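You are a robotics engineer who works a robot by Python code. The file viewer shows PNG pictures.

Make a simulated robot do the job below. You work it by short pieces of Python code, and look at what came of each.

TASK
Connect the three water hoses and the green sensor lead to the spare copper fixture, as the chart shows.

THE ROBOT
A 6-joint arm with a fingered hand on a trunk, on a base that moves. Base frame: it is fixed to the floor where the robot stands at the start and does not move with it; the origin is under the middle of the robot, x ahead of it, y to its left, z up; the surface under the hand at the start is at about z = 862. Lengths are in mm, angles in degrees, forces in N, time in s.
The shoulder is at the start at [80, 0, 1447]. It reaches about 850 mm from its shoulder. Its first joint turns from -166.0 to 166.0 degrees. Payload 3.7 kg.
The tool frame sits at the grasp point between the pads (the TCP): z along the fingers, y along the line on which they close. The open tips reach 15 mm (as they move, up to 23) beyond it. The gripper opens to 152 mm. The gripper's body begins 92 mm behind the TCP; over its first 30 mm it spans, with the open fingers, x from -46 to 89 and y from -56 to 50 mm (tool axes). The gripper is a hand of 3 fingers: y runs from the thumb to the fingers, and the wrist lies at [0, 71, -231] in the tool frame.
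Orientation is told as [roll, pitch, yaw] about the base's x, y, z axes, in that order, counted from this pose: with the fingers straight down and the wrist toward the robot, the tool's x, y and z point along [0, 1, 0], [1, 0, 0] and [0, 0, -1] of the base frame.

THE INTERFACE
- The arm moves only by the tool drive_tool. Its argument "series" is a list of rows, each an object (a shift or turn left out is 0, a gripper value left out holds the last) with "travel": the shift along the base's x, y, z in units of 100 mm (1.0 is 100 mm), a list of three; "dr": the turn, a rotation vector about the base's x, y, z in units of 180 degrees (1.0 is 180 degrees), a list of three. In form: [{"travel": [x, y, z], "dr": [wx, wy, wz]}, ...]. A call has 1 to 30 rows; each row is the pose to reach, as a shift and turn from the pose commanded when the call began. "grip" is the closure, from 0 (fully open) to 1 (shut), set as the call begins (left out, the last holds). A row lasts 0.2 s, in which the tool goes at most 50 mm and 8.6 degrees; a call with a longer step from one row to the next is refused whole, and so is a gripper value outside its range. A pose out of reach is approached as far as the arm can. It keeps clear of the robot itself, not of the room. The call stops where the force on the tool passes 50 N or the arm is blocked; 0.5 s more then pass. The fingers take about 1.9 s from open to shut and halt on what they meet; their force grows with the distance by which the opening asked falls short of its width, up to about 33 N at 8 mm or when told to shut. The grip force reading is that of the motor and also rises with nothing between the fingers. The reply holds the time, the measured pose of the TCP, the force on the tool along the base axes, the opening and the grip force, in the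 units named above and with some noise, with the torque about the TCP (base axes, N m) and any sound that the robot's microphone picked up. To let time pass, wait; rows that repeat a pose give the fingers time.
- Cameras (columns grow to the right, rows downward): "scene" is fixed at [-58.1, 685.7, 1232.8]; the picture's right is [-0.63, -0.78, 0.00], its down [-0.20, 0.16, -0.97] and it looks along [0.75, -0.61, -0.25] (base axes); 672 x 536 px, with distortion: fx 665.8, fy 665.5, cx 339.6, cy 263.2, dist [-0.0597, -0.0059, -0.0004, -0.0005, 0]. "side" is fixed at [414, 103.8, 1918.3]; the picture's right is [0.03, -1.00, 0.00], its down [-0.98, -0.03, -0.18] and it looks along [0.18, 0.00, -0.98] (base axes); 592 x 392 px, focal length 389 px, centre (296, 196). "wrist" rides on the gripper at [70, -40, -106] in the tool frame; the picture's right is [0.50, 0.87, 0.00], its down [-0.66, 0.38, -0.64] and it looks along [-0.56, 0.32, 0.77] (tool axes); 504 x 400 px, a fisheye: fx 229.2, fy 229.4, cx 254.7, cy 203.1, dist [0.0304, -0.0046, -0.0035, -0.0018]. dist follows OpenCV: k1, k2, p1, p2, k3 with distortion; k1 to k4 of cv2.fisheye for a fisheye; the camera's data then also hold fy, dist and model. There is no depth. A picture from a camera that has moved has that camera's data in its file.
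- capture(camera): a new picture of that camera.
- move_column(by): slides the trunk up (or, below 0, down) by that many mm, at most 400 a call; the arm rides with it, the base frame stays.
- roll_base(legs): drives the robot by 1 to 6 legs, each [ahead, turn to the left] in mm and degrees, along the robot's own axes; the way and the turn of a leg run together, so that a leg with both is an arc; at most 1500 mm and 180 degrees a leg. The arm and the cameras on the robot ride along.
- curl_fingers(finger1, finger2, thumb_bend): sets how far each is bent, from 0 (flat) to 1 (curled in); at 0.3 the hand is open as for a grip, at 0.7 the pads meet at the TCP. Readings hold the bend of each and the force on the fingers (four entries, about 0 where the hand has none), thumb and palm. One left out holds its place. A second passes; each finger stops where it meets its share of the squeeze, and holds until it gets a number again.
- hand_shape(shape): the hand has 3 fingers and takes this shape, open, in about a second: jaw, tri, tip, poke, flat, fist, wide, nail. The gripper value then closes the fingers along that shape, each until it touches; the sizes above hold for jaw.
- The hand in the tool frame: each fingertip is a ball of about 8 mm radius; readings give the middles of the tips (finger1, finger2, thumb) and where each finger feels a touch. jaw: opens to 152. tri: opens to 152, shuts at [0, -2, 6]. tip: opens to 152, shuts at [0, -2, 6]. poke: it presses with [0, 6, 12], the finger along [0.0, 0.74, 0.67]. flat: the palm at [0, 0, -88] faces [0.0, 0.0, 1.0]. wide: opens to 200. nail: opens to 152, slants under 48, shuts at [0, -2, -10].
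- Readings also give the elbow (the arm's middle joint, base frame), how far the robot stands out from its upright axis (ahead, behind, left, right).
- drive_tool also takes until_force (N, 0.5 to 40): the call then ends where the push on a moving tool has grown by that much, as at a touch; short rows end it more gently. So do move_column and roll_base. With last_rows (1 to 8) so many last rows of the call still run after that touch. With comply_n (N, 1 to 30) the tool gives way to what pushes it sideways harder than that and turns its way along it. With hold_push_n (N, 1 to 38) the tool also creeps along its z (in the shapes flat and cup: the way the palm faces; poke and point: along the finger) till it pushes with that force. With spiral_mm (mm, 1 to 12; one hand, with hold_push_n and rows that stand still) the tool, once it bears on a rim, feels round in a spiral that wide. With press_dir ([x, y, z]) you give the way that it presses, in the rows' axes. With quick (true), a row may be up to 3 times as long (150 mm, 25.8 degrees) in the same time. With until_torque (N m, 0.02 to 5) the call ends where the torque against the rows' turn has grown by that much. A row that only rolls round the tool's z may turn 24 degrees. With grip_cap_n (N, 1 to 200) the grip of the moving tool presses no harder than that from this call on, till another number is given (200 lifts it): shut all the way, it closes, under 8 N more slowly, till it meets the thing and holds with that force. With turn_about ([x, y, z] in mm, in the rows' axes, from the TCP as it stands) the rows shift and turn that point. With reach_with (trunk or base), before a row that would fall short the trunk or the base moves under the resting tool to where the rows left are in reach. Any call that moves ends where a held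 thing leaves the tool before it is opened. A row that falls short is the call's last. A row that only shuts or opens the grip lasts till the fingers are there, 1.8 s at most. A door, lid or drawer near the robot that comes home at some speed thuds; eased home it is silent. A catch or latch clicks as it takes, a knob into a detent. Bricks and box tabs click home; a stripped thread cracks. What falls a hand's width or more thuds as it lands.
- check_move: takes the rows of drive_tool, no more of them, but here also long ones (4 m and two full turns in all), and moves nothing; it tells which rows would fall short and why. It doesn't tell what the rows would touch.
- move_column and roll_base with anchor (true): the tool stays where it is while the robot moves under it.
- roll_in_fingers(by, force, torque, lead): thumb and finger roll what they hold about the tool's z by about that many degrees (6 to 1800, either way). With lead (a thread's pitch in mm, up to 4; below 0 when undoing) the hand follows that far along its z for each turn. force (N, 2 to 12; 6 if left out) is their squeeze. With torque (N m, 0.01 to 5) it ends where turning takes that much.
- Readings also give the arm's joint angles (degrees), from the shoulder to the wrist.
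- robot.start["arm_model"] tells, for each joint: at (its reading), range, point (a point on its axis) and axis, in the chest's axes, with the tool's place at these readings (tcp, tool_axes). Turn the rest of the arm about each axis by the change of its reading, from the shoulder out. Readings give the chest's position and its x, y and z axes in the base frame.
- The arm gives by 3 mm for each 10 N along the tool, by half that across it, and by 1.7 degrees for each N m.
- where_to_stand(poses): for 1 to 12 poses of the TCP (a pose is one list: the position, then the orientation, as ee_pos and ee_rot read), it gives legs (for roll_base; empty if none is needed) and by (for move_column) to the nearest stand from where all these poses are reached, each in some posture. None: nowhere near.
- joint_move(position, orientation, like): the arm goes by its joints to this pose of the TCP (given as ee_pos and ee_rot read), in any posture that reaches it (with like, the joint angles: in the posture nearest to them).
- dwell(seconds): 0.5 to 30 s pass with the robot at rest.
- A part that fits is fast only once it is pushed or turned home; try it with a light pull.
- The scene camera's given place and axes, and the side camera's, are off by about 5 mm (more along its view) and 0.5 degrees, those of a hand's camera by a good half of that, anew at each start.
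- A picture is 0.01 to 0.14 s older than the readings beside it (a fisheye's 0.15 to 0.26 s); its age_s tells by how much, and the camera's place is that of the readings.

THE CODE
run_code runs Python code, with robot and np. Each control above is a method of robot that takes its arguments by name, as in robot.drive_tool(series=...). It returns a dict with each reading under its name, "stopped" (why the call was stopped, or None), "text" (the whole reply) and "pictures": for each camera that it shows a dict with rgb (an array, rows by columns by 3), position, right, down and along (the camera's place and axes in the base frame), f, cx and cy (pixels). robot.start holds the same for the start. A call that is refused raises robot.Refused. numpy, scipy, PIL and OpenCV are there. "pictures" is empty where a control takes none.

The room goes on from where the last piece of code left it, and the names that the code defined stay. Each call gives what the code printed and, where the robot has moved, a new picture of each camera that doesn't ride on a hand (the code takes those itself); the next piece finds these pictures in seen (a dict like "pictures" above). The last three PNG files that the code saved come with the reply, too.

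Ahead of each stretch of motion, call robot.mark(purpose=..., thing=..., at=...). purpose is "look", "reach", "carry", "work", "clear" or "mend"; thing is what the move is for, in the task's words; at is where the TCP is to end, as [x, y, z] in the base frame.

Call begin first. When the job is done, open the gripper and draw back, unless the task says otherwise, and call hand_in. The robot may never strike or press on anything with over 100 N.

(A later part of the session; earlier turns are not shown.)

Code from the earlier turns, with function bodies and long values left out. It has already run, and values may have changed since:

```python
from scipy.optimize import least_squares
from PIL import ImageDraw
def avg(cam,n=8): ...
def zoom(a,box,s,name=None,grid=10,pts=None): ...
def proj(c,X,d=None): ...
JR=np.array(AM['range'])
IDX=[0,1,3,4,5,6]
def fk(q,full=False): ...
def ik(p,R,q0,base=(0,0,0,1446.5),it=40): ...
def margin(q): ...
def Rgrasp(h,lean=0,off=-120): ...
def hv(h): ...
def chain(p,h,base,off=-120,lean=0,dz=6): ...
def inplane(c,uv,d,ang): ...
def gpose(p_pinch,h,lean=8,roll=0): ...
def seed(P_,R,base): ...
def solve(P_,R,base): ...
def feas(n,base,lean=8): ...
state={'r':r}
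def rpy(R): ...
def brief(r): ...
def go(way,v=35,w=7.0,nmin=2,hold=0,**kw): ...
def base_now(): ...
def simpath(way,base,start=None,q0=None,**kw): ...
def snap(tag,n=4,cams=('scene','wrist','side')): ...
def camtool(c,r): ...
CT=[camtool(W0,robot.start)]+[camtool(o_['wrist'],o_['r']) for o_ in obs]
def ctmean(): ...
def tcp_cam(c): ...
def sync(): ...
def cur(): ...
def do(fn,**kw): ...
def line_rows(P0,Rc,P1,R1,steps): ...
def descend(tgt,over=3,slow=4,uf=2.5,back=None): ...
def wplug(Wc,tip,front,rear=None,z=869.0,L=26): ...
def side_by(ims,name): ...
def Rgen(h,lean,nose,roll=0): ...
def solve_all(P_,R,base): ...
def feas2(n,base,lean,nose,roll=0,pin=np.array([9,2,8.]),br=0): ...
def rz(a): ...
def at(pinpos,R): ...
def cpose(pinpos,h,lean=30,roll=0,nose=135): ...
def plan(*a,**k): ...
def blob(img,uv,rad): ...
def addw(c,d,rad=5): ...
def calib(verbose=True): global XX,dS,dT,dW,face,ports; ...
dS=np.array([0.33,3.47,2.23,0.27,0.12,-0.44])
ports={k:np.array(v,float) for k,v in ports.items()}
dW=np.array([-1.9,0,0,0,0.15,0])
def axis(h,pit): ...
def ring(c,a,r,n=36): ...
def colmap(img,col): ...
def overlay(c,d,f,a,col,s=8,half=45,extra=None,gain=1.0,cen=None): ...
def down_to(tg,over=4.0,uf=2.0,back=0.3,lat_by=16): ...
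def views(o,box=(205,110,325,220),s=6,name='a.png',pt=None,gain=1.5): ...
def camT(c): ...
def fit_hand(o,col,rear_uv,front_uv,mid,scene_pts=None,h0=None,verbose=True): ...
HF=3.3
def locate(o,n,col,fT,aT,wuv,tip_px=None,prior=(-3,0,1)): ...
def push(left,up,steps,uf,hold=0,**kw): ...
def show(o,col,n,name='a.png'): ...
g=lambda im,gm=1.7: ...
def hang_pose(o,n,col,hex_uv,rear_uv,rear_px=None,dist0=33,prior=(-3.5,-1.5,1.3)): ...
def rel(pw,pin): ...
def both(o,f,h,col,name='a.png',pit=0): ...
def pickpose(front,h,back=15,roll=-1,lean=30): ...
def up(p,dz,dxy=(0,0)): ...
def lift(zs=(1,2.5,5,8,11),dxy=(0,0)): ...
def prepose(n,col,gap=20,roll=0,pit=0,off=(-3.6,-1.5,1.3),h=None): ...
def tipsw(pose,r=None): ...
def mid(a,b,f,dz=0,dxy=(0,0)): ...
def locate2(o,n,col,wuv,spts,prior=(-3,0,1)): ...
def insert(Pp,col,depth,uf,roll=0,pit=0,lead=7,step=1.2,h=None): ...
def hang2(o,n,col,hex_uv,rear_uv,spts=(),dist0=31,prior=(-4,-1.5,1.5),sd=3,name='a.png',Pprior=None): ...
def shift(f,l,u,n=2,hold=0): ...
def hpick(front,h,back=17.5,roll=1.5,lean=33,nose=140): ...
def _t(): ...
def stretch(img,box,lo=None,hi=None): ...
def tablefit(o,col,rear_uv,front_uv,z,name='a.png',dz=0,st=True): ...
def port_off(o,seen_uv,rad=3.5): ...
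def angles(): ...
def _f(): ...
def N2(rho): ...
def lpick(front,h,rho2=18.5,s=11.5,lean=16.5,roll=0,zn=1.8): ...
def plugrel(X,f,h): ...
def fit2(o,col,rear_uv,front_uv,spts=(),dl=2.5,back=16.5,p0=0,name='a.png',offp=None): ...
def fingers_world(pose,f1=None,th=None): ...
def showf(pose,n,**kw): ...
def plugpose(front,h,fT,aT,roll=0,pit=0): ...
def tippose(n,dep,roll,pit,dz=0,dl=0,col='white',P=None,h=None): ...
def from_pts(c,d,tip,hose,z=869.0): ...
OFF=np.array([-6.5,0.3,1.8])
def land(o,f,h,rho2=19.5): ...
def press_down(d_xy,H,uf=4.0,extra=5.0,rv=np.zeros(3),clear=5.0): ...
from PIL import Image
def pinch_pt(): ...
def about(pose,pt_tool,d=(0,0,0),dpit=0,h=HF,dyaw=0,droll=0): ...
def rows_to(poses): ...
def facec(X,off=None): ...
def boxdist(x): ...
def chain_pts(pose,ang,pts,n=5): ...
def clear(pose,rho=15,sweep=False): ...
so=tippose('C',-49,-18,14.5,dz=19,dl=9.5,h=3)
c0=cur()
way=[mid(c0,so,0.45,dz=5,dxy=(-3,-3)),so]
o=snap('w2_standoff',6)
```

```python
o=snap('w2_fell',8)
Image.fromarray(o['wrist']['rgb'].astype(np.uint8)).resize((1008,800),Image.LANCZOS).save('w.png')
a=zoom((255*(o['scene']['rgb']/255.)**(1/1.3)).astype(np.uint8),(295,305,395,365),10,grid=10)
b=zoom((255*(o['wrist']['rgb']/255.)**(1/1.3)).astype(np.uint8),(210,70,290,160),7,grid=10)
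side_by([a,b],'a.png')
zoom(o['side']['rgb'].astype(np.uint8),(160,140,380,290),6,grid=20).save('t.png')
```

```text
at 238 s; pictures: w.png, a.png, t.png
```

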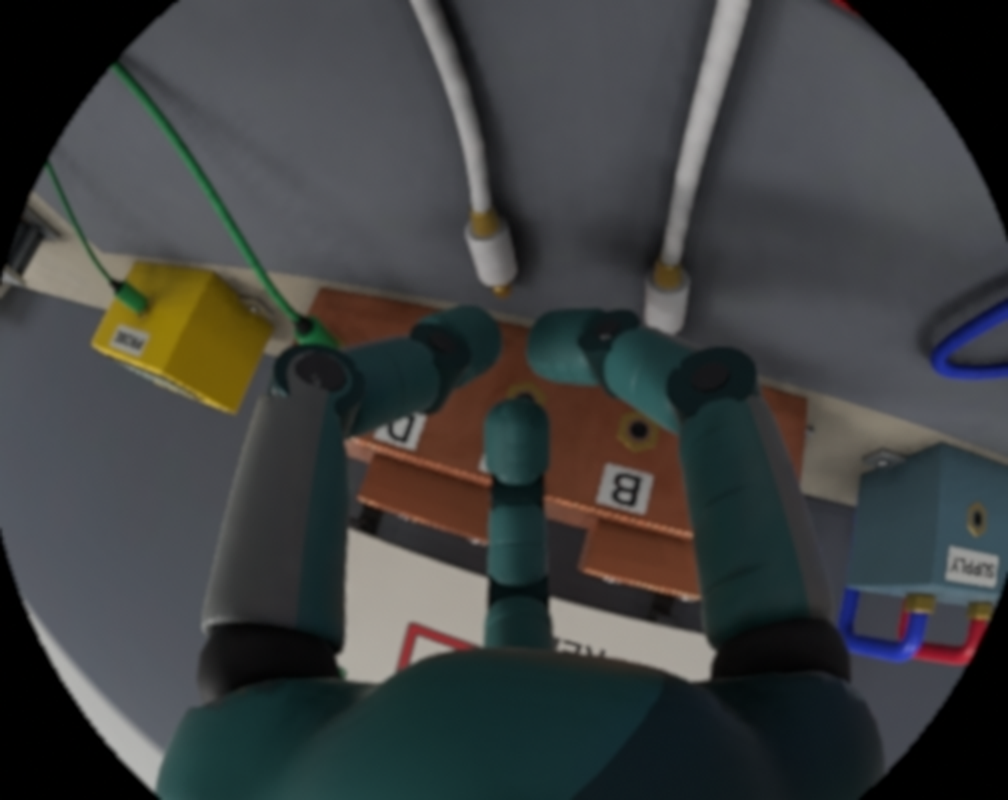

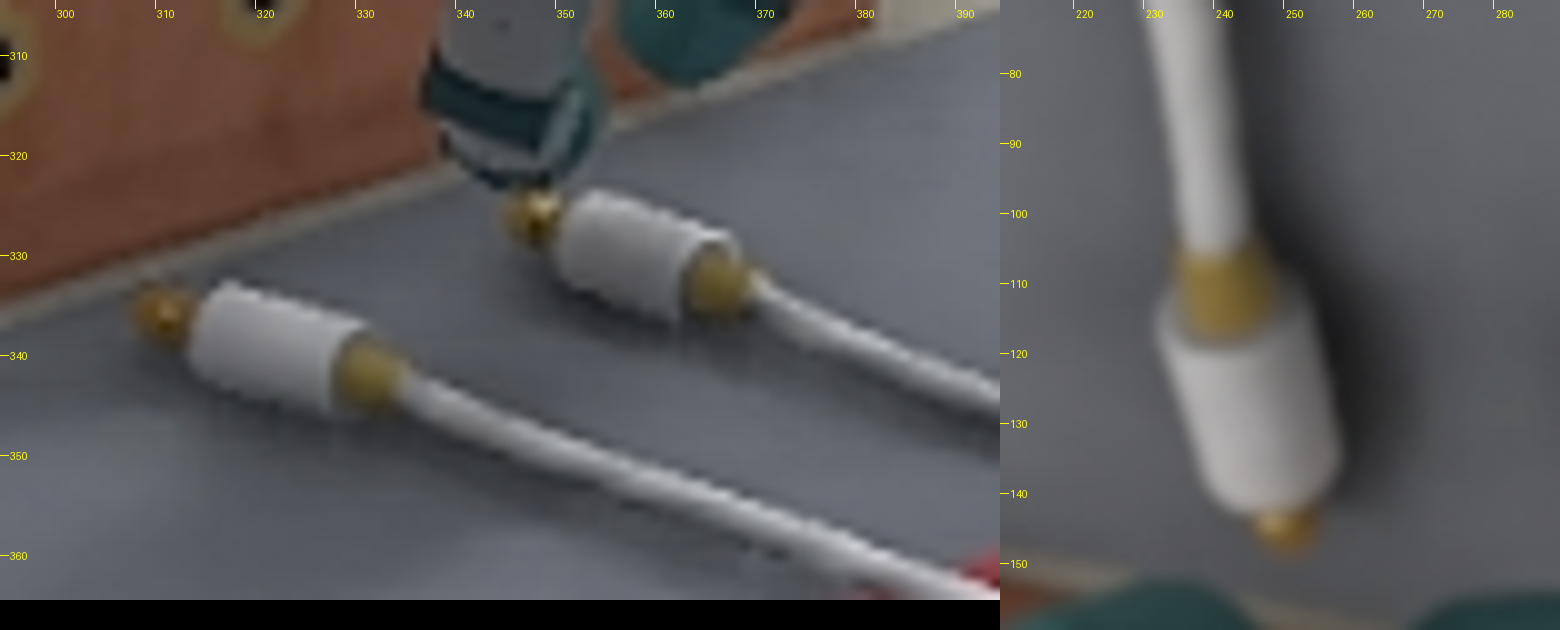

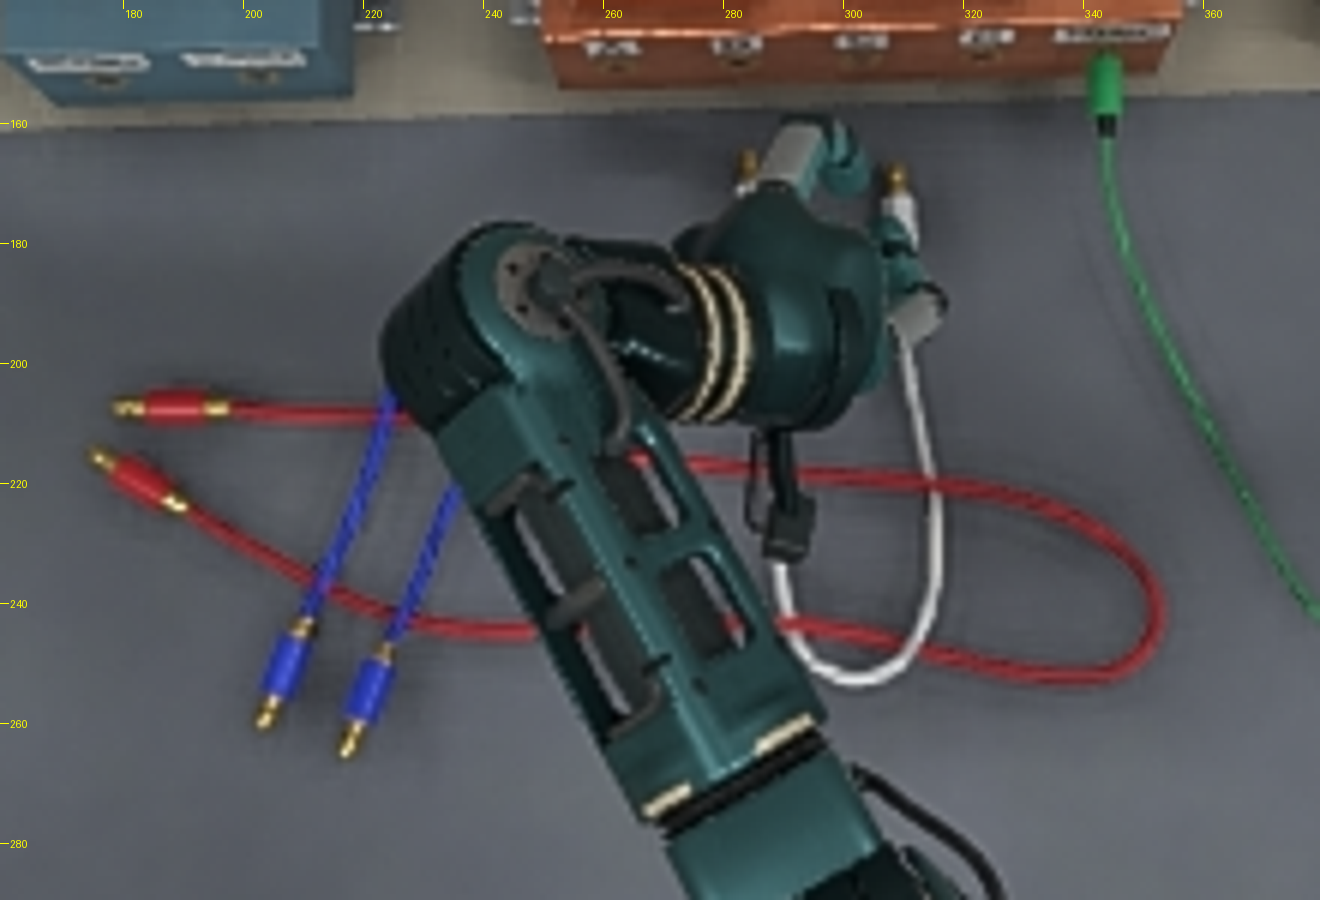

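```python
fW2,hW2=tablefit(o,'white',(242.2,114.3),(248.5,135.2),870.3,name='a.png')
print(facec(fW2))
f_,h_=from_pts(o['scene'],dS,(345.6,325.6),(369.3,333.3)); print(f_+OFF)
f1_,h1_=from_pts(o['scene'],dS,(308.2,335.2),(334.6,343.2)); print(f1_+OFF)
# reverse grip: finger2 + thumb pinch, finger1 trailing
uN=np.array([np.cos(np.radians(210)),np.sin(np.radians(210)),0])
PINR=-0+uN*7.3+np.array([0,0,6.0])
def rpick(front,h,back=17,lean=0,nose=210,dz=2.6,roll=0):
    R=Rgen(h,lean,nose,roll); return (np.array(front,float)-back*hv(h)+[0,0,dz]-R@PINR,R)
for nm,f,h in [('W2',fW2,hW2),('W1',f1_+OFF,h1_)]+[(k,ports[k]+OFF-hv(HF)*10,HF) for k in ['A','B','C','D','SUP','RET']]:
    for lean in (0,10):
        p=rpick(f,h,lean=lean); print(nm,lean,rpy(p[1]).round(0),[(int(margin(q).min()),q.round(0).tolist()) for q in solve_all(*p,base_now())])
print(JR[IDX])
```

```text
front [676.4  65.2 870.3] heading 6.7 length 24.5
[-53.6 -71.2 -30.3]
front [679.1  67.  869. ] heading 7.1 length 49.0 tip to face 41.2
[672.6  67.3 870.8]
front [682.4 134.5 869. ] heading 11.5 length 51.4 tip to face 34.2
[675.9 134.8 870.8]
W2 0 [  0.   0. 127.] [(39, [22.0, 7.0, 84.0, -37.0, -75.0, -109.0]), (-20, [22.0, 7.0, 84.0, 143.0, 75.0, 71.0])]
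W2 10 [ -9.   5. 126.] [(47, [21.0, 0.0, 89.0, -41.0, -67.0, -101.0]), (-12, [21.0, 0.0, 89.0, 139.0, 67.0, 79.0])]
W1 0 [  0.   0. 132.] [(36, [11.0, 10.0, 80.0, -39.0, -78.0, -104.0]), (-23, [11.0, 10.0, 80.0, 141.0, 78.0, 76.0])]
W1 10 [ -9.   5. 131.] [(43, [10.0, 3.0, 86.0, -43.0, -71.0, -96.0]), (-16, [10.0, 3.0, 86.0, 137.0, 71.0, 84.0])]
A 0 [  0.   0. 123.] [(27, [5.0, 22.0, 68.0, -40.0, -87.0, -93.0]), (-32, [5.0, 22.0, 68.0, 140.0, 87.0, 87.0])]
A 10 [ -9.   5. 123.] [(31, [3.0, 16.0, 76.0, -45.0, -84.0, -86.0]), (-28, [3.0, 16.0, 76.0, 135.0, 84.0, 94.0])]
B 0 [  0.   0. 123.] [(30, [12.0, 18.0, 74.0, -39.0, -85.0, -100.0]), (-29, [12.0, 18.0, 74.0, 141.0, 85.0, 80.0])]
B 10 [ -9.   5. 123.] [(35, [10.0, 11.0, 82.0, -44.0, -80.0, -93.0]), (-24, [10.0, 11.0, 82.0, 136.0, 80.0, 87.0])]
C 0 [  0.   0. 123.] [(33, [20.0, 16.0, 78.0, -38.0, -81.0, -107.0]), (-26, [20.0, 16.0, 78.0, 142.0, 81.0, 73.0])]
C 10 [ -9.   5. 123.] [(40, [19.0, 9.0, 86.0, -42.0, -75.0, -100.0]), (-19, [19.0, 9.0, 86.0, 138.0, 75.0, 80.0])]
D 0 [  0.   0. 123.] [(38, [28.0, 14.0, 80.0, -36.0, -77.0, -114.0]), (-21, [28.0, 14.0, 80.0, 144.0, 77.0, 66.0])]
D 10 [ -9.   5. 123.] [(45, [28.0, 7.0, 87.0, -39.0, -69.0, -108.0]), (-14, [28.0, 7.0, 87.0, 141.0, 69.0, 72.0])]
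SUP 0 [  0.   0. 123.] []
SUP 10 [ -9.   5. 123.] [(31, [-14.0, 39.0, 35.0, -46.0, -83.0, -62.0]), (-28, [-14.0, 39.0, 35.0, 134.0, 83.0, 118.0])]
RET 0 [  0.   0. 123.] []
RET 10 [ -9.   5. 123.] []
[[-164.  164.]
 [ -66.  124.]
 [   2.  147.]
 [-164.  164.]
 [-115.   55.]
 [-172.  172.]]
at 238 s; pictures: a.png
```

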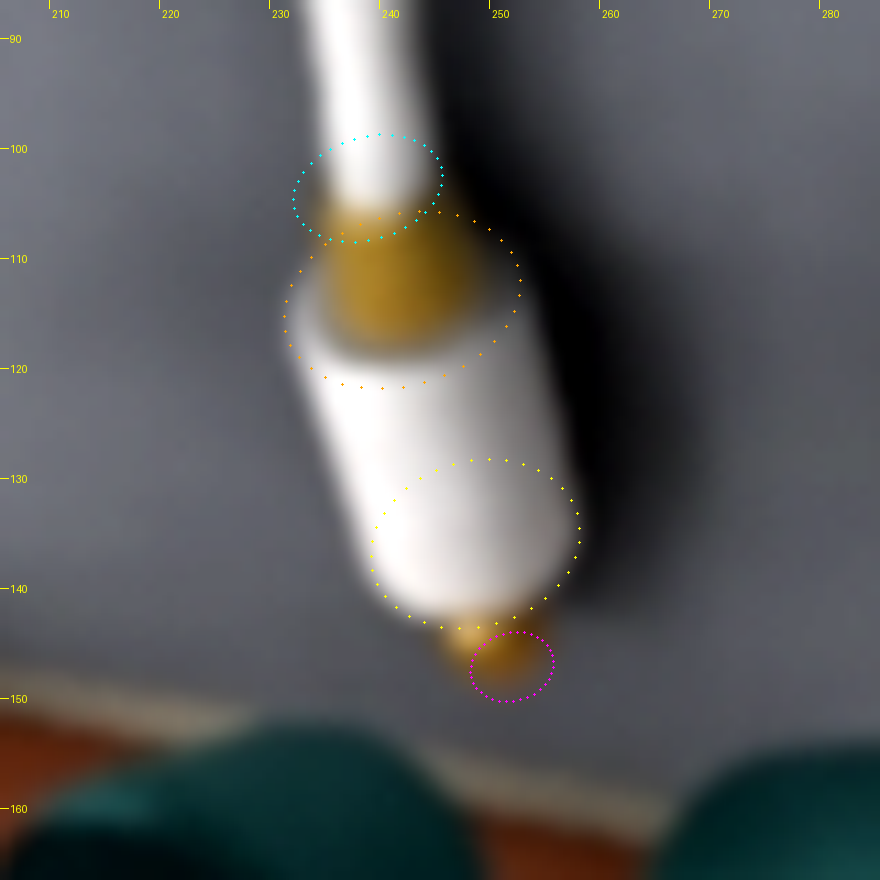

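```python
fW2=np.array([675.0,66.0,870.3]); hW2=7.0
tg=rpick(fW2,hW2,back=18); hov=up(tg,24)
c0=cur(); way=[mid(c0,hov,0.5,dz=2),hov]
print(simpath(way,base_now(),v=25,w=7))
for f_ in (0.25,0.5,0.75,1): 
    p=mid(c0,hov,f_); print([round(min(boxdist(facec(X))[0] for X in chain_pts(p,a,[(20,6),(35,-10.5),(52,-40.5),(39,-92)]))-10.5) for a in (30,150,270)])
robot.mark(purpose='mend',thing='white hose plug',at=tg[0].round(0).tolist())
r=go(way,v=25,w=7)
r=do('curl_fingers',finger1=0.0,finger2=0.615,thumb_bend=0.625)
o=snap('w2_hover',6)
Image.fromarray(o['wrist']['rgb'].astype(np.uint8)).resize((1008,800),Image.LANCZOS).save('w.png')
print(proj(o['wrist'],fW2,dW),proj(o['wrist'],fW2-26*hv(hW2),dW))
```

```text
([9, 11, 14, 17, 20, 23, 26, 28, 31, 32, 34, 35], array([  21.6,    6.3,   89.6,  -36.6,  -79.5, -112.7]))
[77, 41, 69]
[83, 41, 65]
[87, 42, 60]
[90, 47, 41]
stopped: None | time=241.2 ee_pos=[650.5, 64.2, 901.8] ee_rot=[0.0, 0.5, 126.2] contact_force=[0.2, -0.5, 0.5] moment=[-0.03, -0.02, -0.01] bend=[0.67, 0.65, 0.67] finger forces=[0.0, 0.0, 0.0, 0.0, 0.0, 0.0] fingertips=[[12.0, 6.7, 6.1], [-16.7, 10.0, 2.8], [-0.5, -13.7, 5.8]] joint angles=[21.0, 6.5, 0.0, 89.2, -37.4, -79.9, -111.4] robot x, y, heading=[216.9, 0.7, 34.7] chest position=[213.3, -0.3, 1476.4]
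  >> joints allow a turn about the tool's z of: [60.0, -50.0]
  tcp [651.   61.6 903.2] [ -0.1   0.1 126.9]
stopped: None | time=242.5 ee_pos=[650.3, 64.2, 901.8] ee_rot=[0.0, 0.6, 126.0] contact_force=[0.6, 1.1, 0.1] mean force=[-0.06, 0.27, -0.09] moment=[0.0, -0.01, 0.0] bend=[0.29, 0.61, 0.62] finger forces=[0.0, 0.0, 0.0, 0.1, 0.0, 0.0] fingertips=[[75.2, 42.9, 5.5], [-22.0, 13.7, 6.1], [-0.7, -22.6, 5.6]] joint angles=[21.0, 6.4, 0.0, 89.2, -37.4, -79.9, -111.2] robot x, y, heading=[216.9, 0.7, 34.7] chest position=[213.2, -0.3, 1476.4]
  tcp [649.5  62.2 903.9] [ -0.2   0.  126.8]
[[229.8 177.5]] [[260.4 161.6]]
at 242 s; pictures: scene, side, w.png
```

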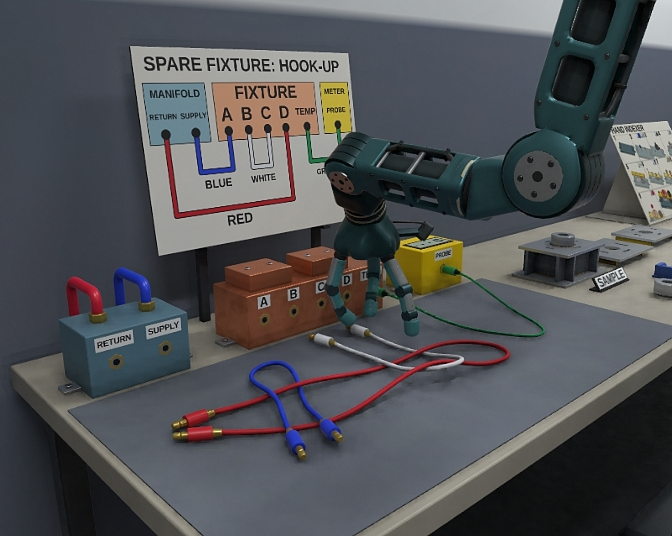

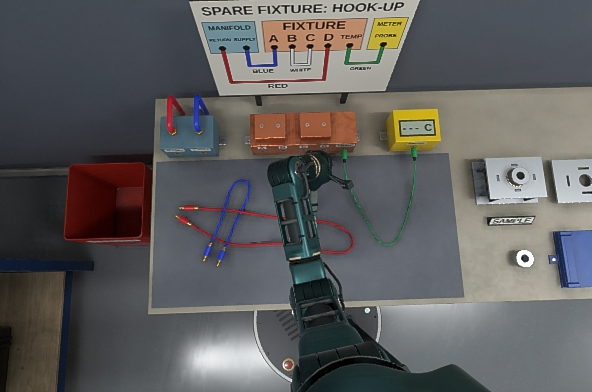

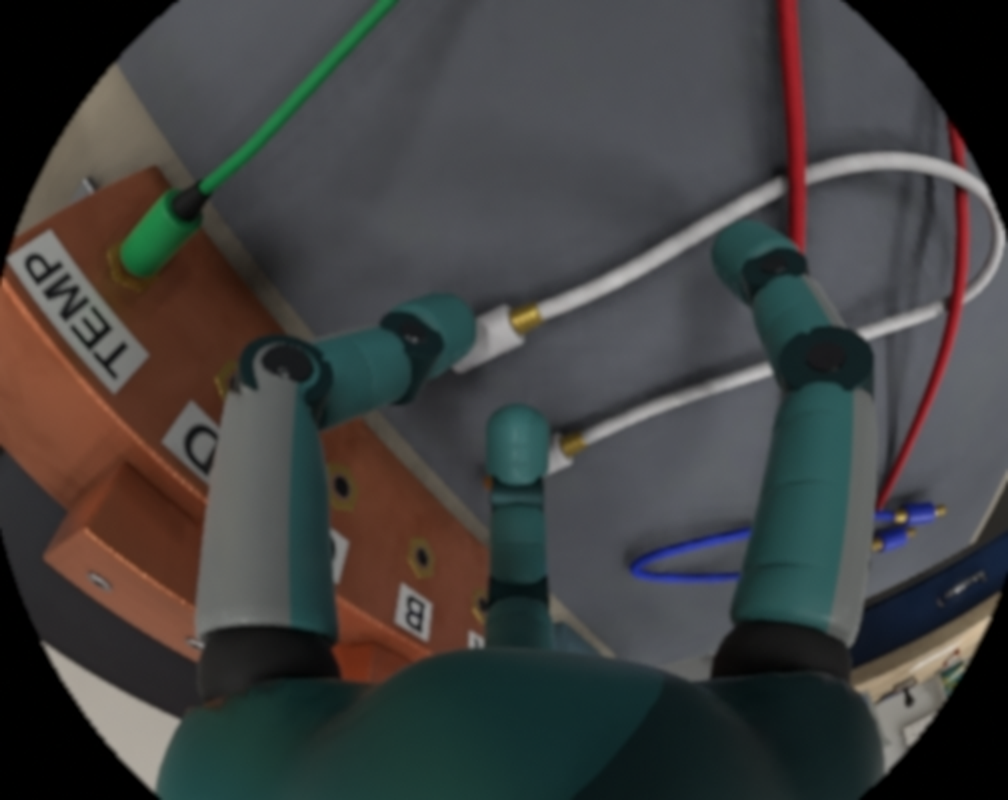

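```python
print(len(CT))
o=snap('w2_hover',8)
a=zoom((255*(o['wrist']['rgb']/255.)**(1/1.2)).astype(np.uint8),(205,135,295,215),10,grid=10)
b=zoom((255*(o['scene']['rgb']/255.)**(1/1.3)).astype(np.uint8),(325,290,385,345),12,grid=10)
side_by([a,b],'a.png')
print(cur()[0], tcp_cam(o['wrist'])[0])
for k in 'ABCD': print(k,proj(o['wrist'],ports[k]+OFF,dW))
```

```text
125
[649.5  62.2 903.9] [649.5  62.2 903.9]
A [[245.4 301.6]]
B [[216.2 277.5]]
C [[176.8 242.3]]
D [[126.9 192.4]]
at 242 s; pictures: a.png
```

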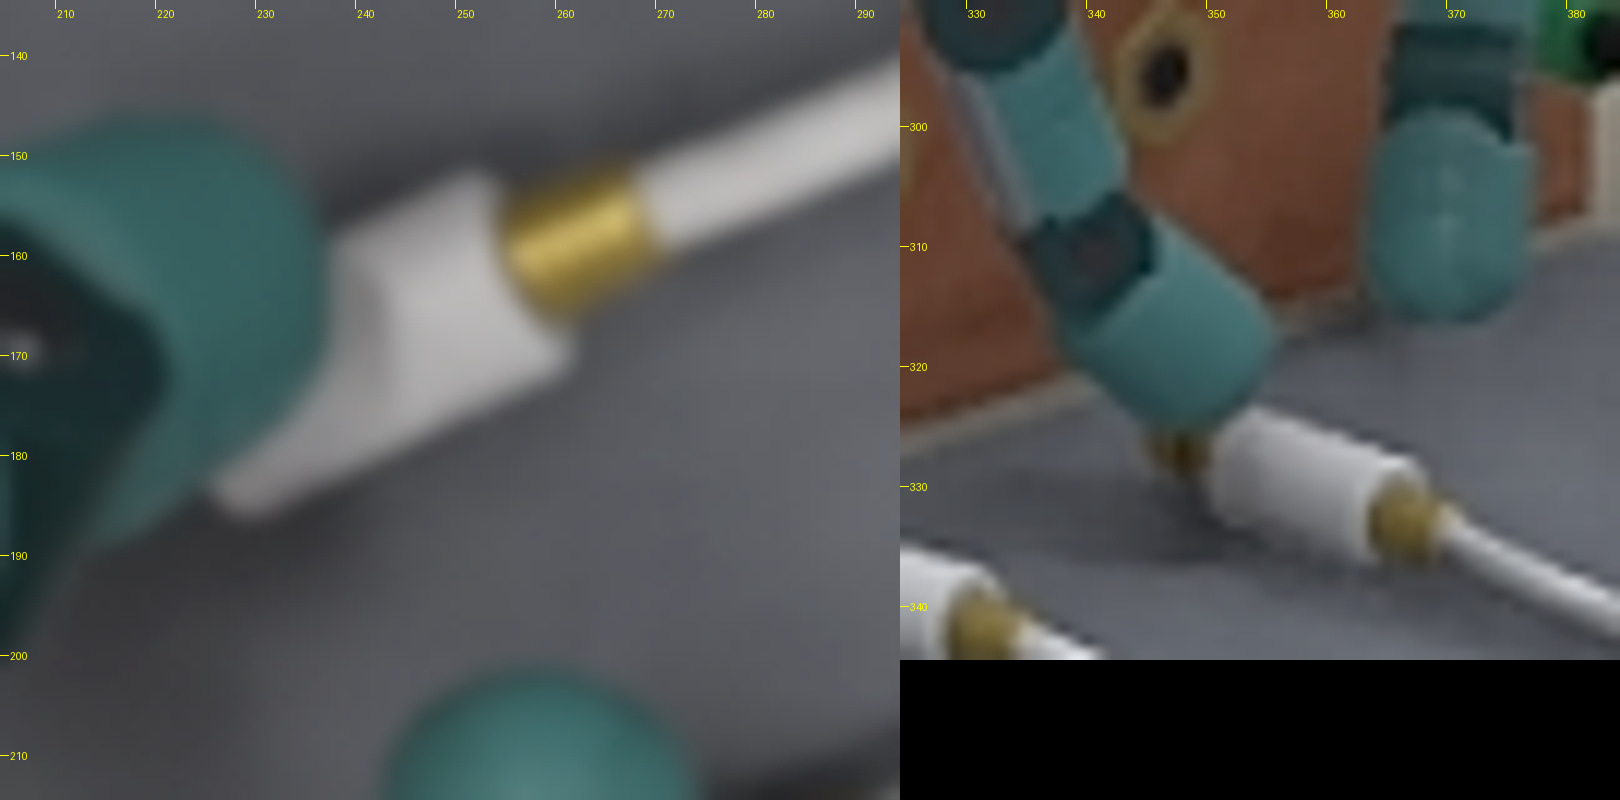

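```python
c=o['wrist']; P_,R_=tcp_cam(c)
print(ctmean())
im=zoom((255*(c['rgb']/255.)**(1/1.3)).astype(np.uint8),(150,130,310,300),6,grid=10); dr=ImageDraw.Draw(im)
for t in state['r']['fingertips'][1:]:
    X=P_+R_@np.array(t); v=X-np.array(c['position']); v/=np.linalg.norm(v)
    for p in (proj(c,ring(X,v,8),dW)-[149.5,129.5])*6: dr.ellipse([p[0]-1,p[1]-1,p[0]+1,p[1]+1],fill='yellow')
im.save('a.png')
d=port_off(o,{'C':(170.5,243.3),'B':(210.5,278.5)},rad=3.5)
fW2b,hW2b=tablefit(o,'white',(256.0,161.3),(225.6,177.3),870.3,name='b.png',st=False)
```

```text
(array([  68.5,  -38.9, -106.8]), array([[ 0.5,  0.9,  0. ],
       [-0.7,  0.4, -0.6],
       [-0.6,  0.3,  0.8]]))
offset [-3.1 -3.1  3.9] [-0.3  0.5  0.3 -0.6 -0.5 -0.5  0.7]
front [677.7  64.6 870.3] heading 7.1 length 26.1
at 242 s; pictures: a.png, b.png
```

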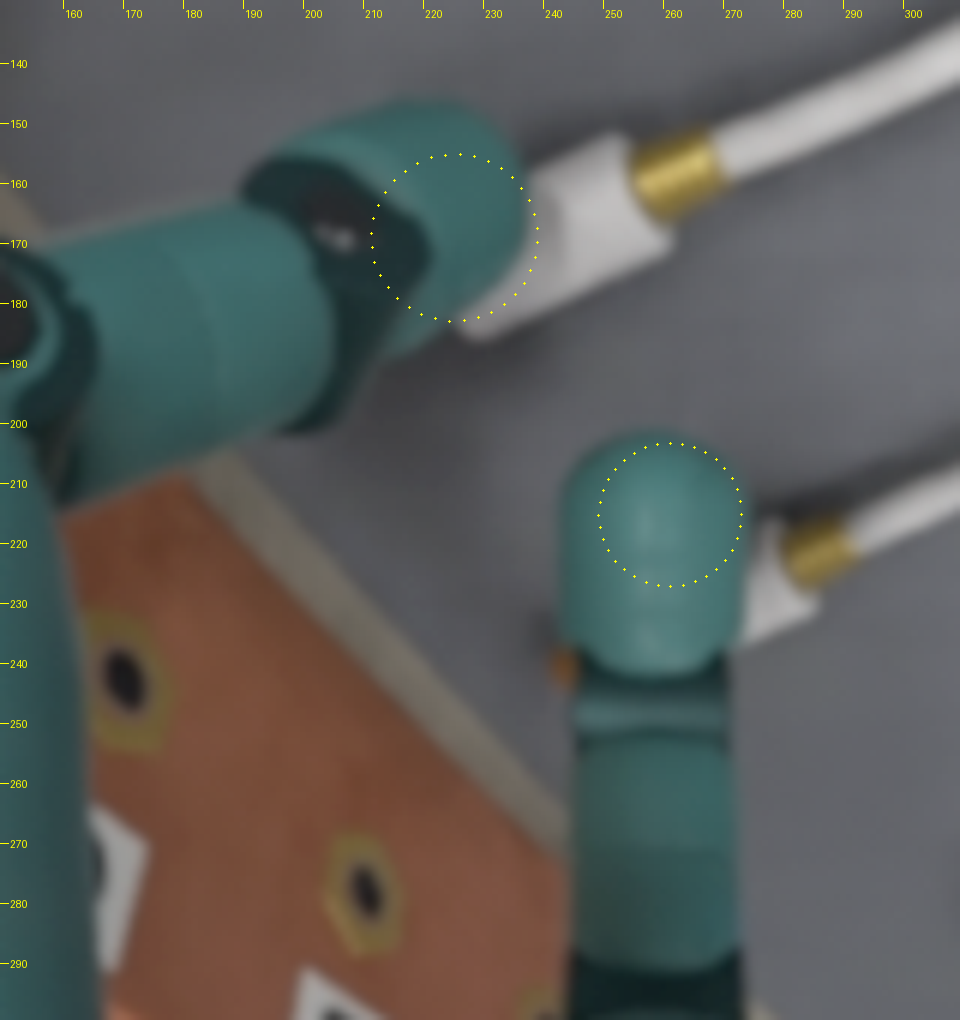

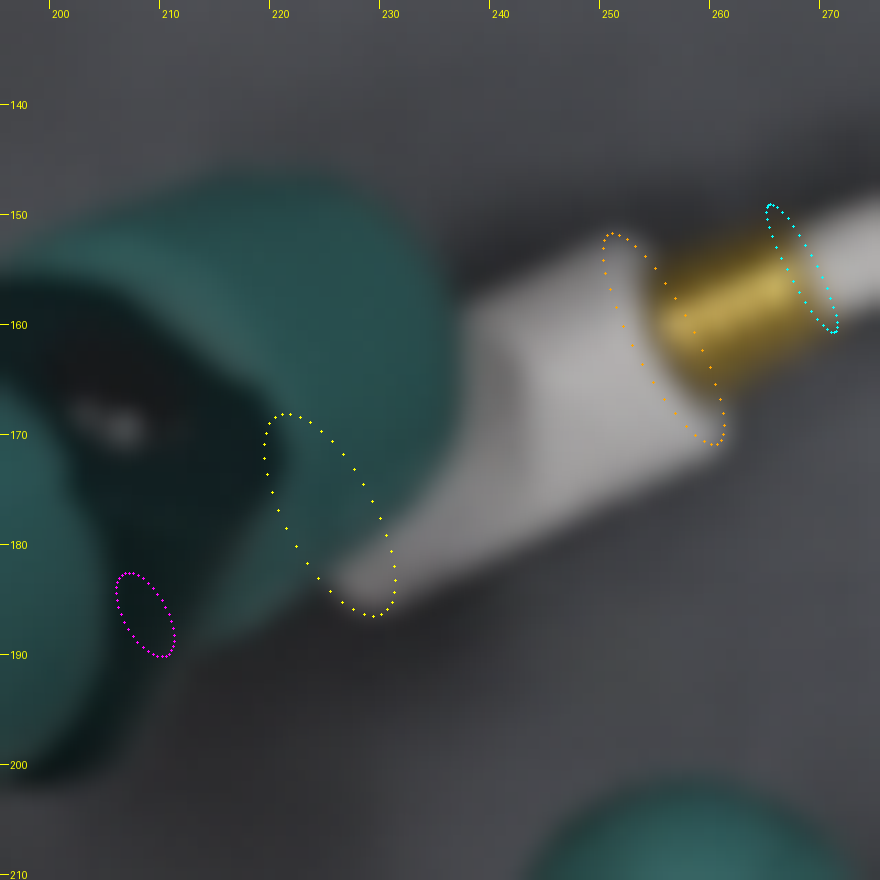

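```python
c2=avg('scene',4); P_,R_=cur()
im=zoom(c2['rgb'],(320,240,460,360),7,grid=20); dr=ImageDraw.Draw(im)
for t,cl in [((75.2,42.9,5.5),'yellow'),((115*.866,57.5,-13.8),'red')]:
    p=(proj(c2,P_+R_@np.array(t)-[-3.1,-3.1,3.9],dS)[0]-[319.5,239.5])*7; dr.ellipse([p[0]-4,p[1]-4,p[0]+4,p[1]+4],fill=cl)
im.save('a.png')
print(robot.capture(camera='scene')['text'][:300])
```

```text
taken
at 242 s; pictures: a.png
```

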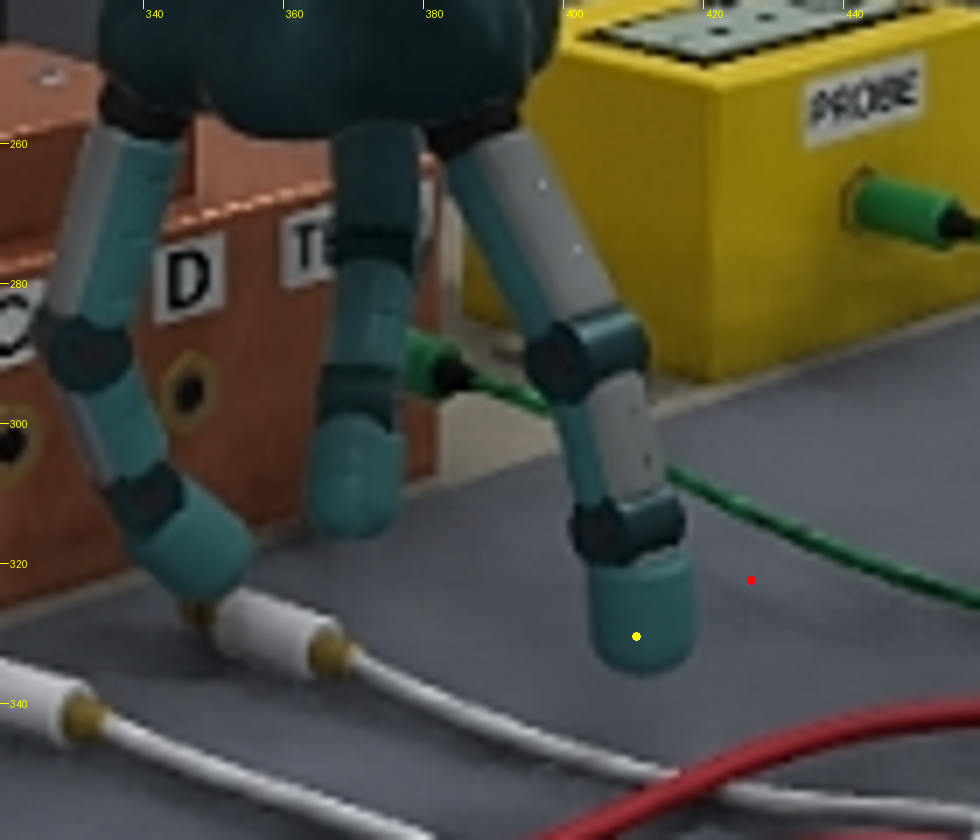

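```python
OFF2=np.array([-3.1,-3.1,3.9])
fW2=np.array([677.3,63.9,871.0]); hW2=7.1
tg=rpick(fW2,hW2,back=18); tg=(tg[0]-0.7*hv(hW2+90),tg[1])
robot.mark(purpose='reach',thing='white hose plug',at=tg[0].round(0).tolist())
r=do('curl_fingers',finger1=0.0)
r=down_to(tg,over=4,uf=2.0,back=0.3)
print(r['touch'],tg[0])
o=snap('w2_down',6,cams=('scene','wrist'))
def pinch_pt():
    tp=np.array(state['r']['fingertips']); return (tp[1]+tp[2])/2
def views2(o,box=(200,140,300,240),s=8,name='a.png',gain=1.3):
    a=zoom((255*(o['wrist']['rgb']/255.)**(1/gain)).astype(np.uint8),box,s,grid=10)
    P_,R_=cur();c=proj(o['scene'],P_+R_@PINR-OFF2,dS)[0].astype(int)
    b=zoom((255*(o['scene']['rgb']/255.)**(1/gain)).astype(np.uint8),(c[0]-35,c[1]-35,c[0]+37,c[1]+25),11,grid=10)
    side_by([a,b],name)
views2(o)
P_,R_=cur()
for nm,t in zip(['f1','f2','th'],state['r']['fingertips']): print(nm,(P_+R_@np.array(t)).round(1),plugrel(P_+R_@np.array(t),fW2,hW2))
```

```text
stopped: None | time=243.4 ee_pos=[650.3, 64.2, 901.9] ee_rot=[0.0, 0.6, 126.0] contact_force=[-0.7, 0.3, -0.9] mean force=[-0.1, 0.12, 0.15] moment=[0.0, 0.01, 0.01] bend=[0.0, 0.61, 0.62] finger forces=[0.0, 0.0, 0.1, 0.1, 0.1, 0.1] fingertips=[[99.3, 56.9, -13.4], [-22.0, 13.7, 6.1], [-0.7, -22.6, 5.6]] joint angles=[21.0, 6.4, 0.0, 89.2, -37.4, -79.9, -111.2] robot x, y, heading=[216.9, 0.7, 34.7] chest position=[213.2, -0.3, 1476.4]
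  tcp [649.5  62.2 903.9] [ -0.2   0.  126.8]
stopped: None | time=247.5 ee_pos=[652.9, 62.4, 878.4] ee_rot=[0.5, 0.5, 126.6] contact_force=[-0.7, 0.5, 0.4] moment=[-0.01, -0.01, 0.04] bend=[0.0, 0.63, 0.62] finger forces=[0.1, 0.1, 0.1, 0.1, 0.3, 0.0] fingertips=[[99.3, 56.9, -13.4], [-19.6, 10.6, 5.2], [-0.1, -23.9, 5.8]] joint angles=[21.4, 7.3, 0.0, 82.7, -38.2, -75.2, -108.7] robot x, y, heading=[216.9, 0.7, 34.7] chest position=[213.3, -0.4, 1476.3]
  >> joints allow a turn about the tool's z of: [90.0, -50.0]
  >> a touch in row 14; it went on from row 15
  tcp [651.8  59.3 879. ] [  0.4   0.1 127.3]
Traceback (most recent call last):
  File "code164", line 7, in <module>
    print(r['touch'],tg[0])
          ~^^^^^^^^^
KeyError: 'touch'
at 247 s; pictures: scene, side
```

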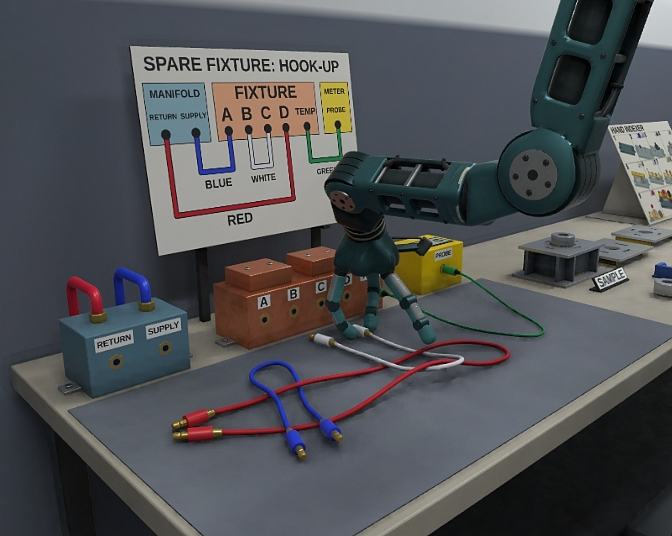

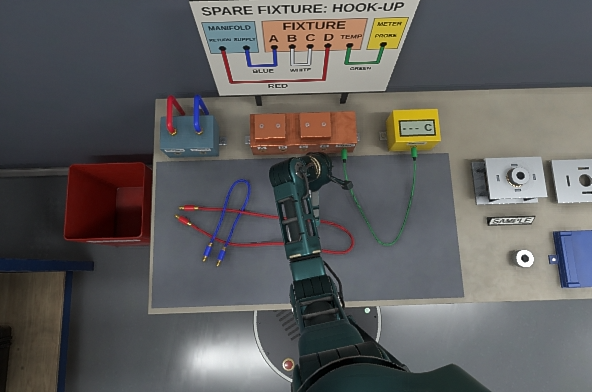

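```python
o=snap('w2_down',6,cams=('scene','wrist'))
def pinch_pt():
    tp=np.array(state['r']['fingertips']); return (tp[1]+tp[2])/2
def views2(o,box=(200,140,300,240),s=8,name='a.png',gain=1.3):
    a=zoom((255*(o['wrist']['rgb']/255.)**(1/gain)).astype(np.uint8),box,s,grid=10)
    P_,R_=cur();c=proj(o['scene'],P_+R_@PINR-OFF2,dS)[0].astype(int)
    b=zoom((255*(o['scene']['rgb']/255.)**(1/gain)).astype(np.uint8),(c[0]-35,c[1]-35,c[0]+37,c[1]+25),11,grid=10)
    side_by([a,b],name)
views2(o)
P_,R_=cur()
for nm,t in zip(['f1','f2','th'],state['r']['fingertips']): print(nm,(P_+R_@np.array(t)).round(1),plugrel(P_+R_@np.array(t),fW2,hW2))
```

```text
f1 [538.4  44.6 893. ] [-140.2   -2.    22. ]
f2 [661.   79.6 873.6] [-14.3  17.6   2.6]
th [666.3  40.3 873.3] [-13.8 -22.1   2.3]
at 247 s; pictures: a.png
```

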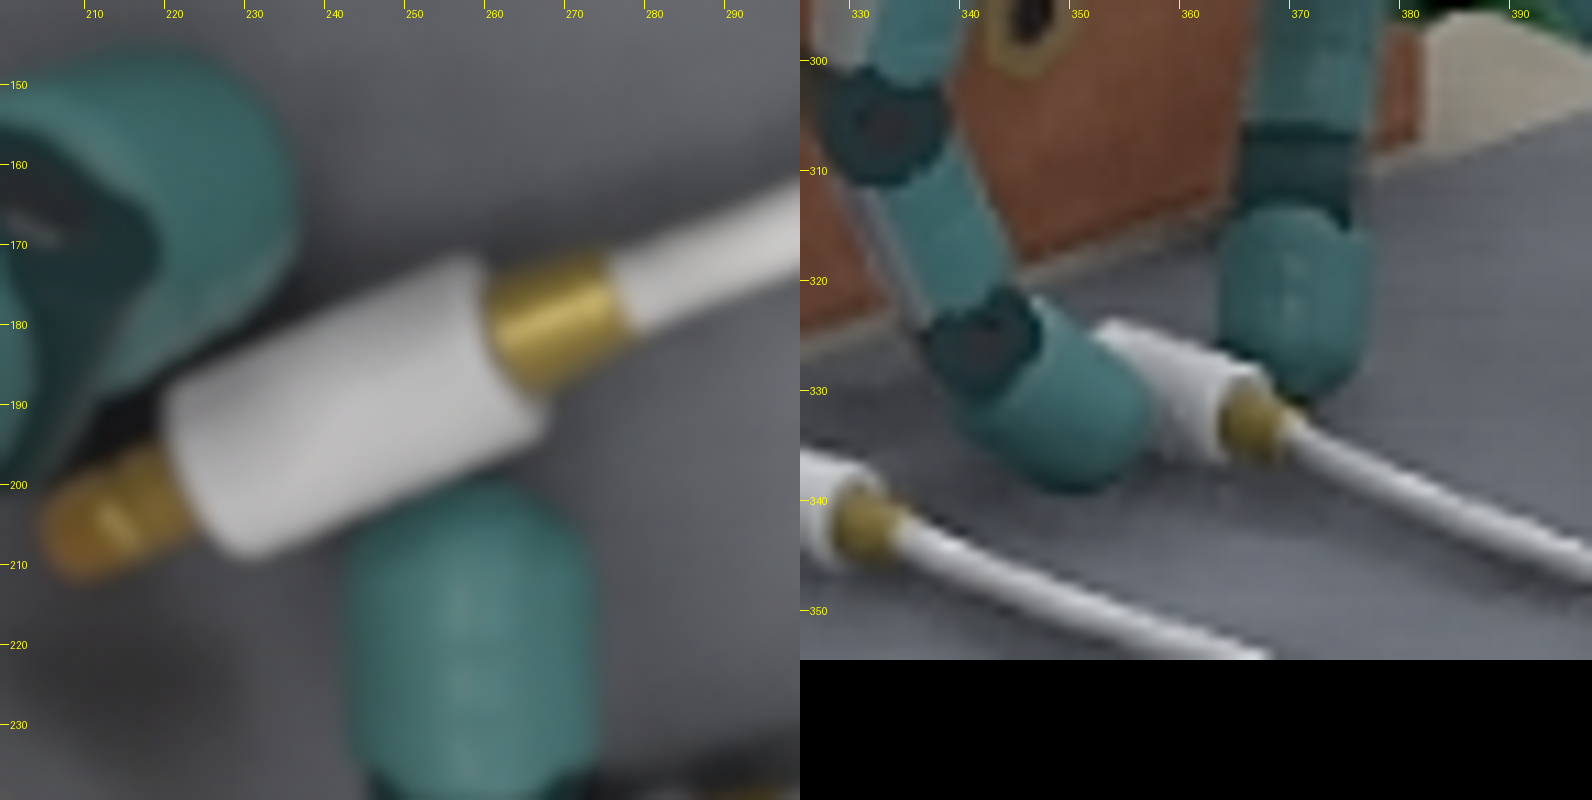

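```python
r=do('curl_fingers',finger2=0.678,thumb_bend=0.675)
o=snap('w2_closed2',6,cams=('scene','wrist'))
views2(o)
P_,R_=cur()
for nm,t in zip(['f1','f2','th'],state['r']['fingertips']): print(nm,(P_+R_@np.array(t)).round(1),plugrel(P_+R_@np.array(t),fW2,hW2))
for t in r.get('touch',[]):
    try: print(plugrel(P_+R_@np.array(t,float),fW2,hW2))
    except Exception: pass
```

```text
stopped: None | time=248.8 ee_pos=[652.8, 62.4, 878.6] ee_rot=[0.5, 0.5, 126.6] contact_force=[-0.5, -0.6, -0.5] mean force=[0.16, 0.72, 2.39] moment=[-0.02, -0.05, 0.01] bend=[0.0, 0.66, 0.65] finger forces=[0.0, 8.5, 0.0, 0.0, 8.3, 0.0] fingertips=[[99.3, 56.9, -13.4], [-13.8, 8.8, 5.4], [-0.3, -14.5, 4.3]] joint angles=[21.4, 7.3, 0.0, 82.7, -38.2, -75.2, -108.7] robot x, y, heading=[216.9, 0.7, 34.7] chest position=[213.2, -0.4, 1476.3]
  >> touch: [-, [-11.3, 2.2, 6.7], [-2.6, -8.9, 6.5]]
  tcp [651.7  59.3 879.1] [  0.4   0.1 127.2]
f1 [538.3  44.6 893.1] [-140.3   -2.    22.1]
f2 [657.3  74.6 873.6] [-18.5  13.1   2.6]
th [660.7  47.9 874.8] [-18.4 -13.8   3.8]
[-17.3   6.1   1.3]
[-19.3  -7.8   1.6]
at 249 s; pictures: scene, side, a.png
```

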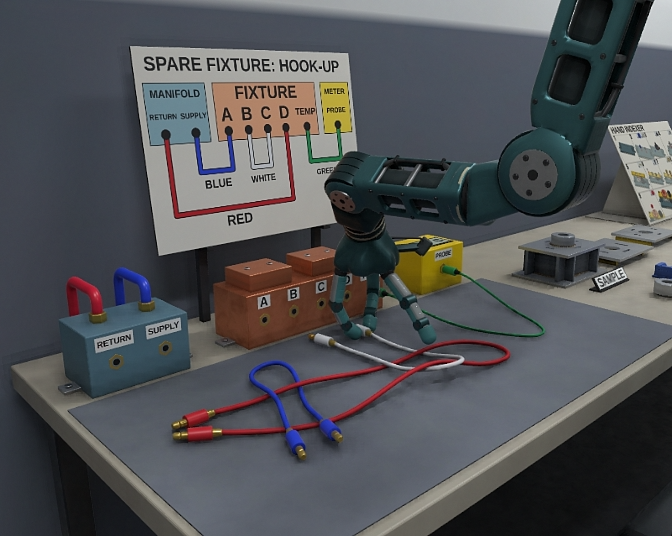

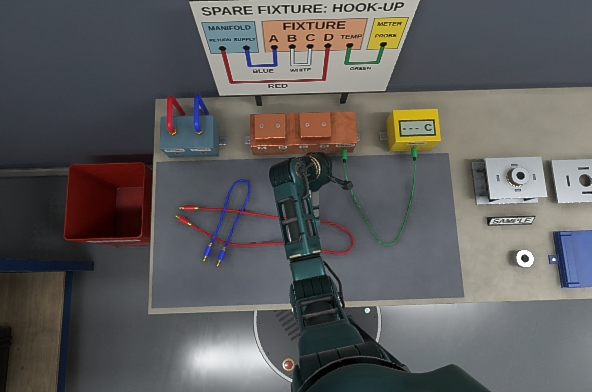

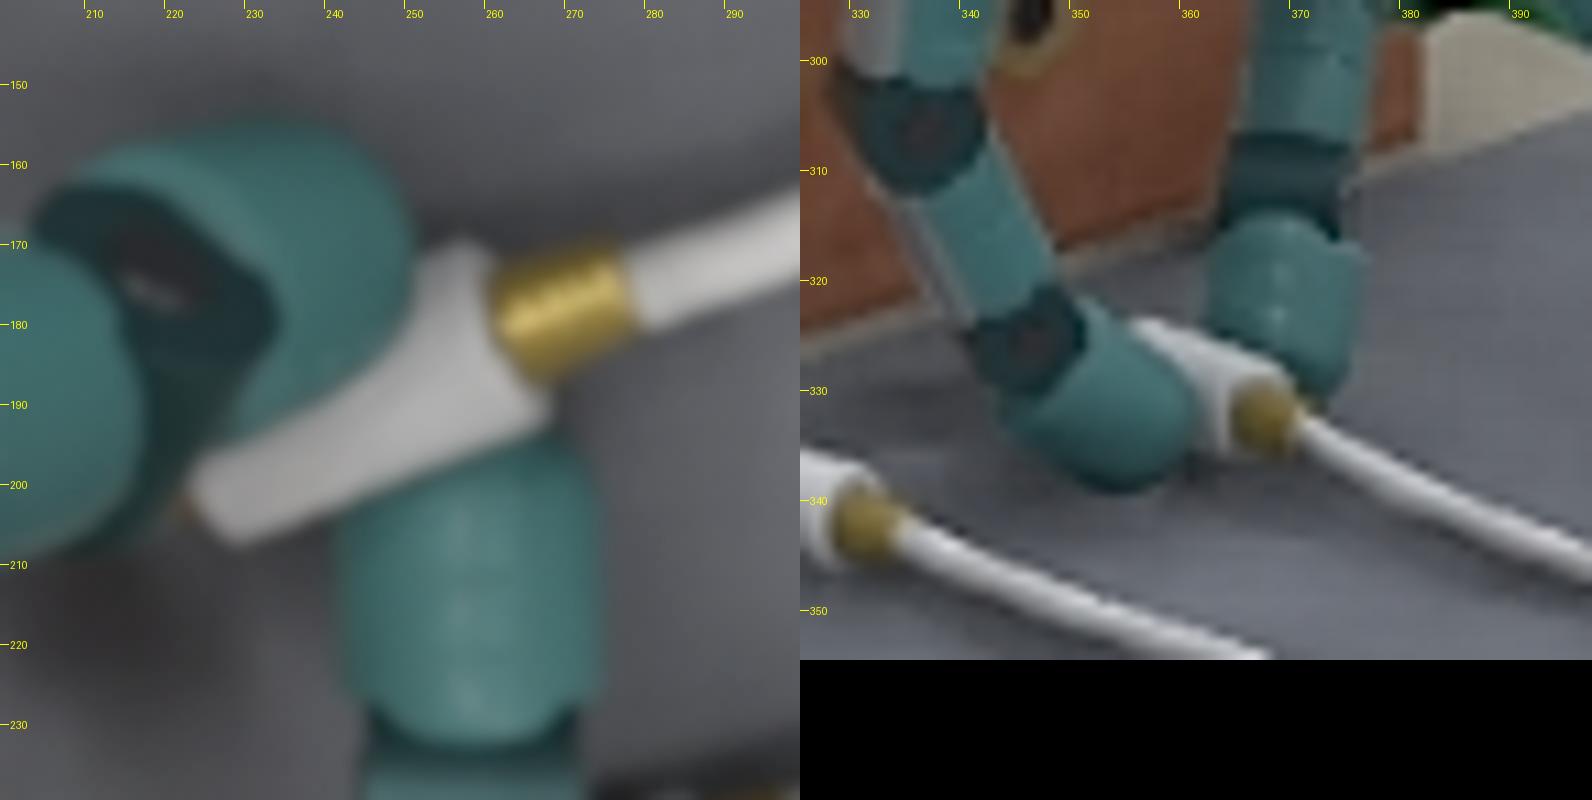

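```python
def fit3(o,col,wpts,spts=(),dl=2.7,back=18,p0=0,sp=6,offp=None,name='a.png',zmat=None,sd=0.8):
    """wpts / spts: (s along the axis from the front face, pixel)"""
    c=o['wrist']; P_,R_=tcp_cam(c); tp=np.array(o['r']['fingertips']); m=P_+R_@((tp[1]+tp[2])/2+[0,0,dl])
    offp=-OFF2 if offp is None else offp; a0=R_@uN; h0=np.degrees(np.arctan2(a0[1],a0[0])); pit0=np.degrees(np.arcsin(a0[2]))+p0
    def res(q):
        f=q[:3];a=axis(q[3],q[4]); off=q[5:8]; e=m-f
        R=[np.cross(e,a)/sd,[(e@a+back)/4.0],[(q[4]-pit0)/sp],[(q[3]-h0)/4],(off-offp)/2.5]
        for s_,uv in wpts: R.append((proj(c,f+a*s_,dW)[0]-np.array(uv))/.5)
        for s_,uv in spts: R.append((proj(o['scene'],f+a*s_+off,dS)[0]-np.array(uv))/.4)
        return np.concatenate(R)
    s=least_squares(res,np.r_[m+back*a0,h0,pit0,offp]); q=s.x; a=axis(q[3],q[4]); f=q[:3]
    fT_=R_.T@(f-P_); aT_=R_.T@a
    print('front',f.round(1),'head %.1f pitch %.1f'%(q[3],q[4]),'off',q[5:8].round(1),'tool',fT_.round(1),'res',s.fun.round(1),'pinch behind front %.1f'%((f-m)@a),'rel lean %.1f nose %.1f'%(np.degrees(np.arcsin(aT_[2])),np.degrees(np.arctan2(aT_[1],aT_[0]))%360))
    ex=[(f-a*36,5,'cyan')]
    side_by([overlay(c,dW,f,a,col,s=8,half=50,extra=ex,gain=1.2),overlay(o['scene'],dS,f+q[5:8],a,col,s=13,half=30,gain=1.3,extra=[(e[0]+q[5:8],e[1],e[2]) for e in ex])],name)
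    return fT_,aT_,q[5:8]
fT,aT,offS=fit3(o,'white',[(-36,(277.7,175.0)),(-26,(262.6,180.6)),(0,(225.0,197.3))],[(-36,(369.6,332.6))],sp=1.5)
Image.fromarray(o['wrist']['rgb'].astype(np.uint8)).resize((1008,800),Image.LANCZOS).save('w.png')
for k in 'ABCD': print(k,proj(o['wrist'],ports[k]+OFF2,dW))
```

```text
front [676.1  60.8 871.6] head 3.5 pitch 0.8 off [ 4.8  3.5 -1.2] tool [-20.4 -13.5   7.3] res [ 0.   0.  -1.8  0.2  0.8 -0.9  0.7  0.2  1.1 -0.5 -0.2 -0.5  1.3  1.3 -0.6  0.1  0.3] pinch behind front 17.0 rel lean -1.1 nose 213.7
A [[242.1 326.2]]
B [[210.1 305. ]]
C [[165.4 271.5]]
D [[106.6 219.6]]
at 249 s; pictures: a.png, w.png
```

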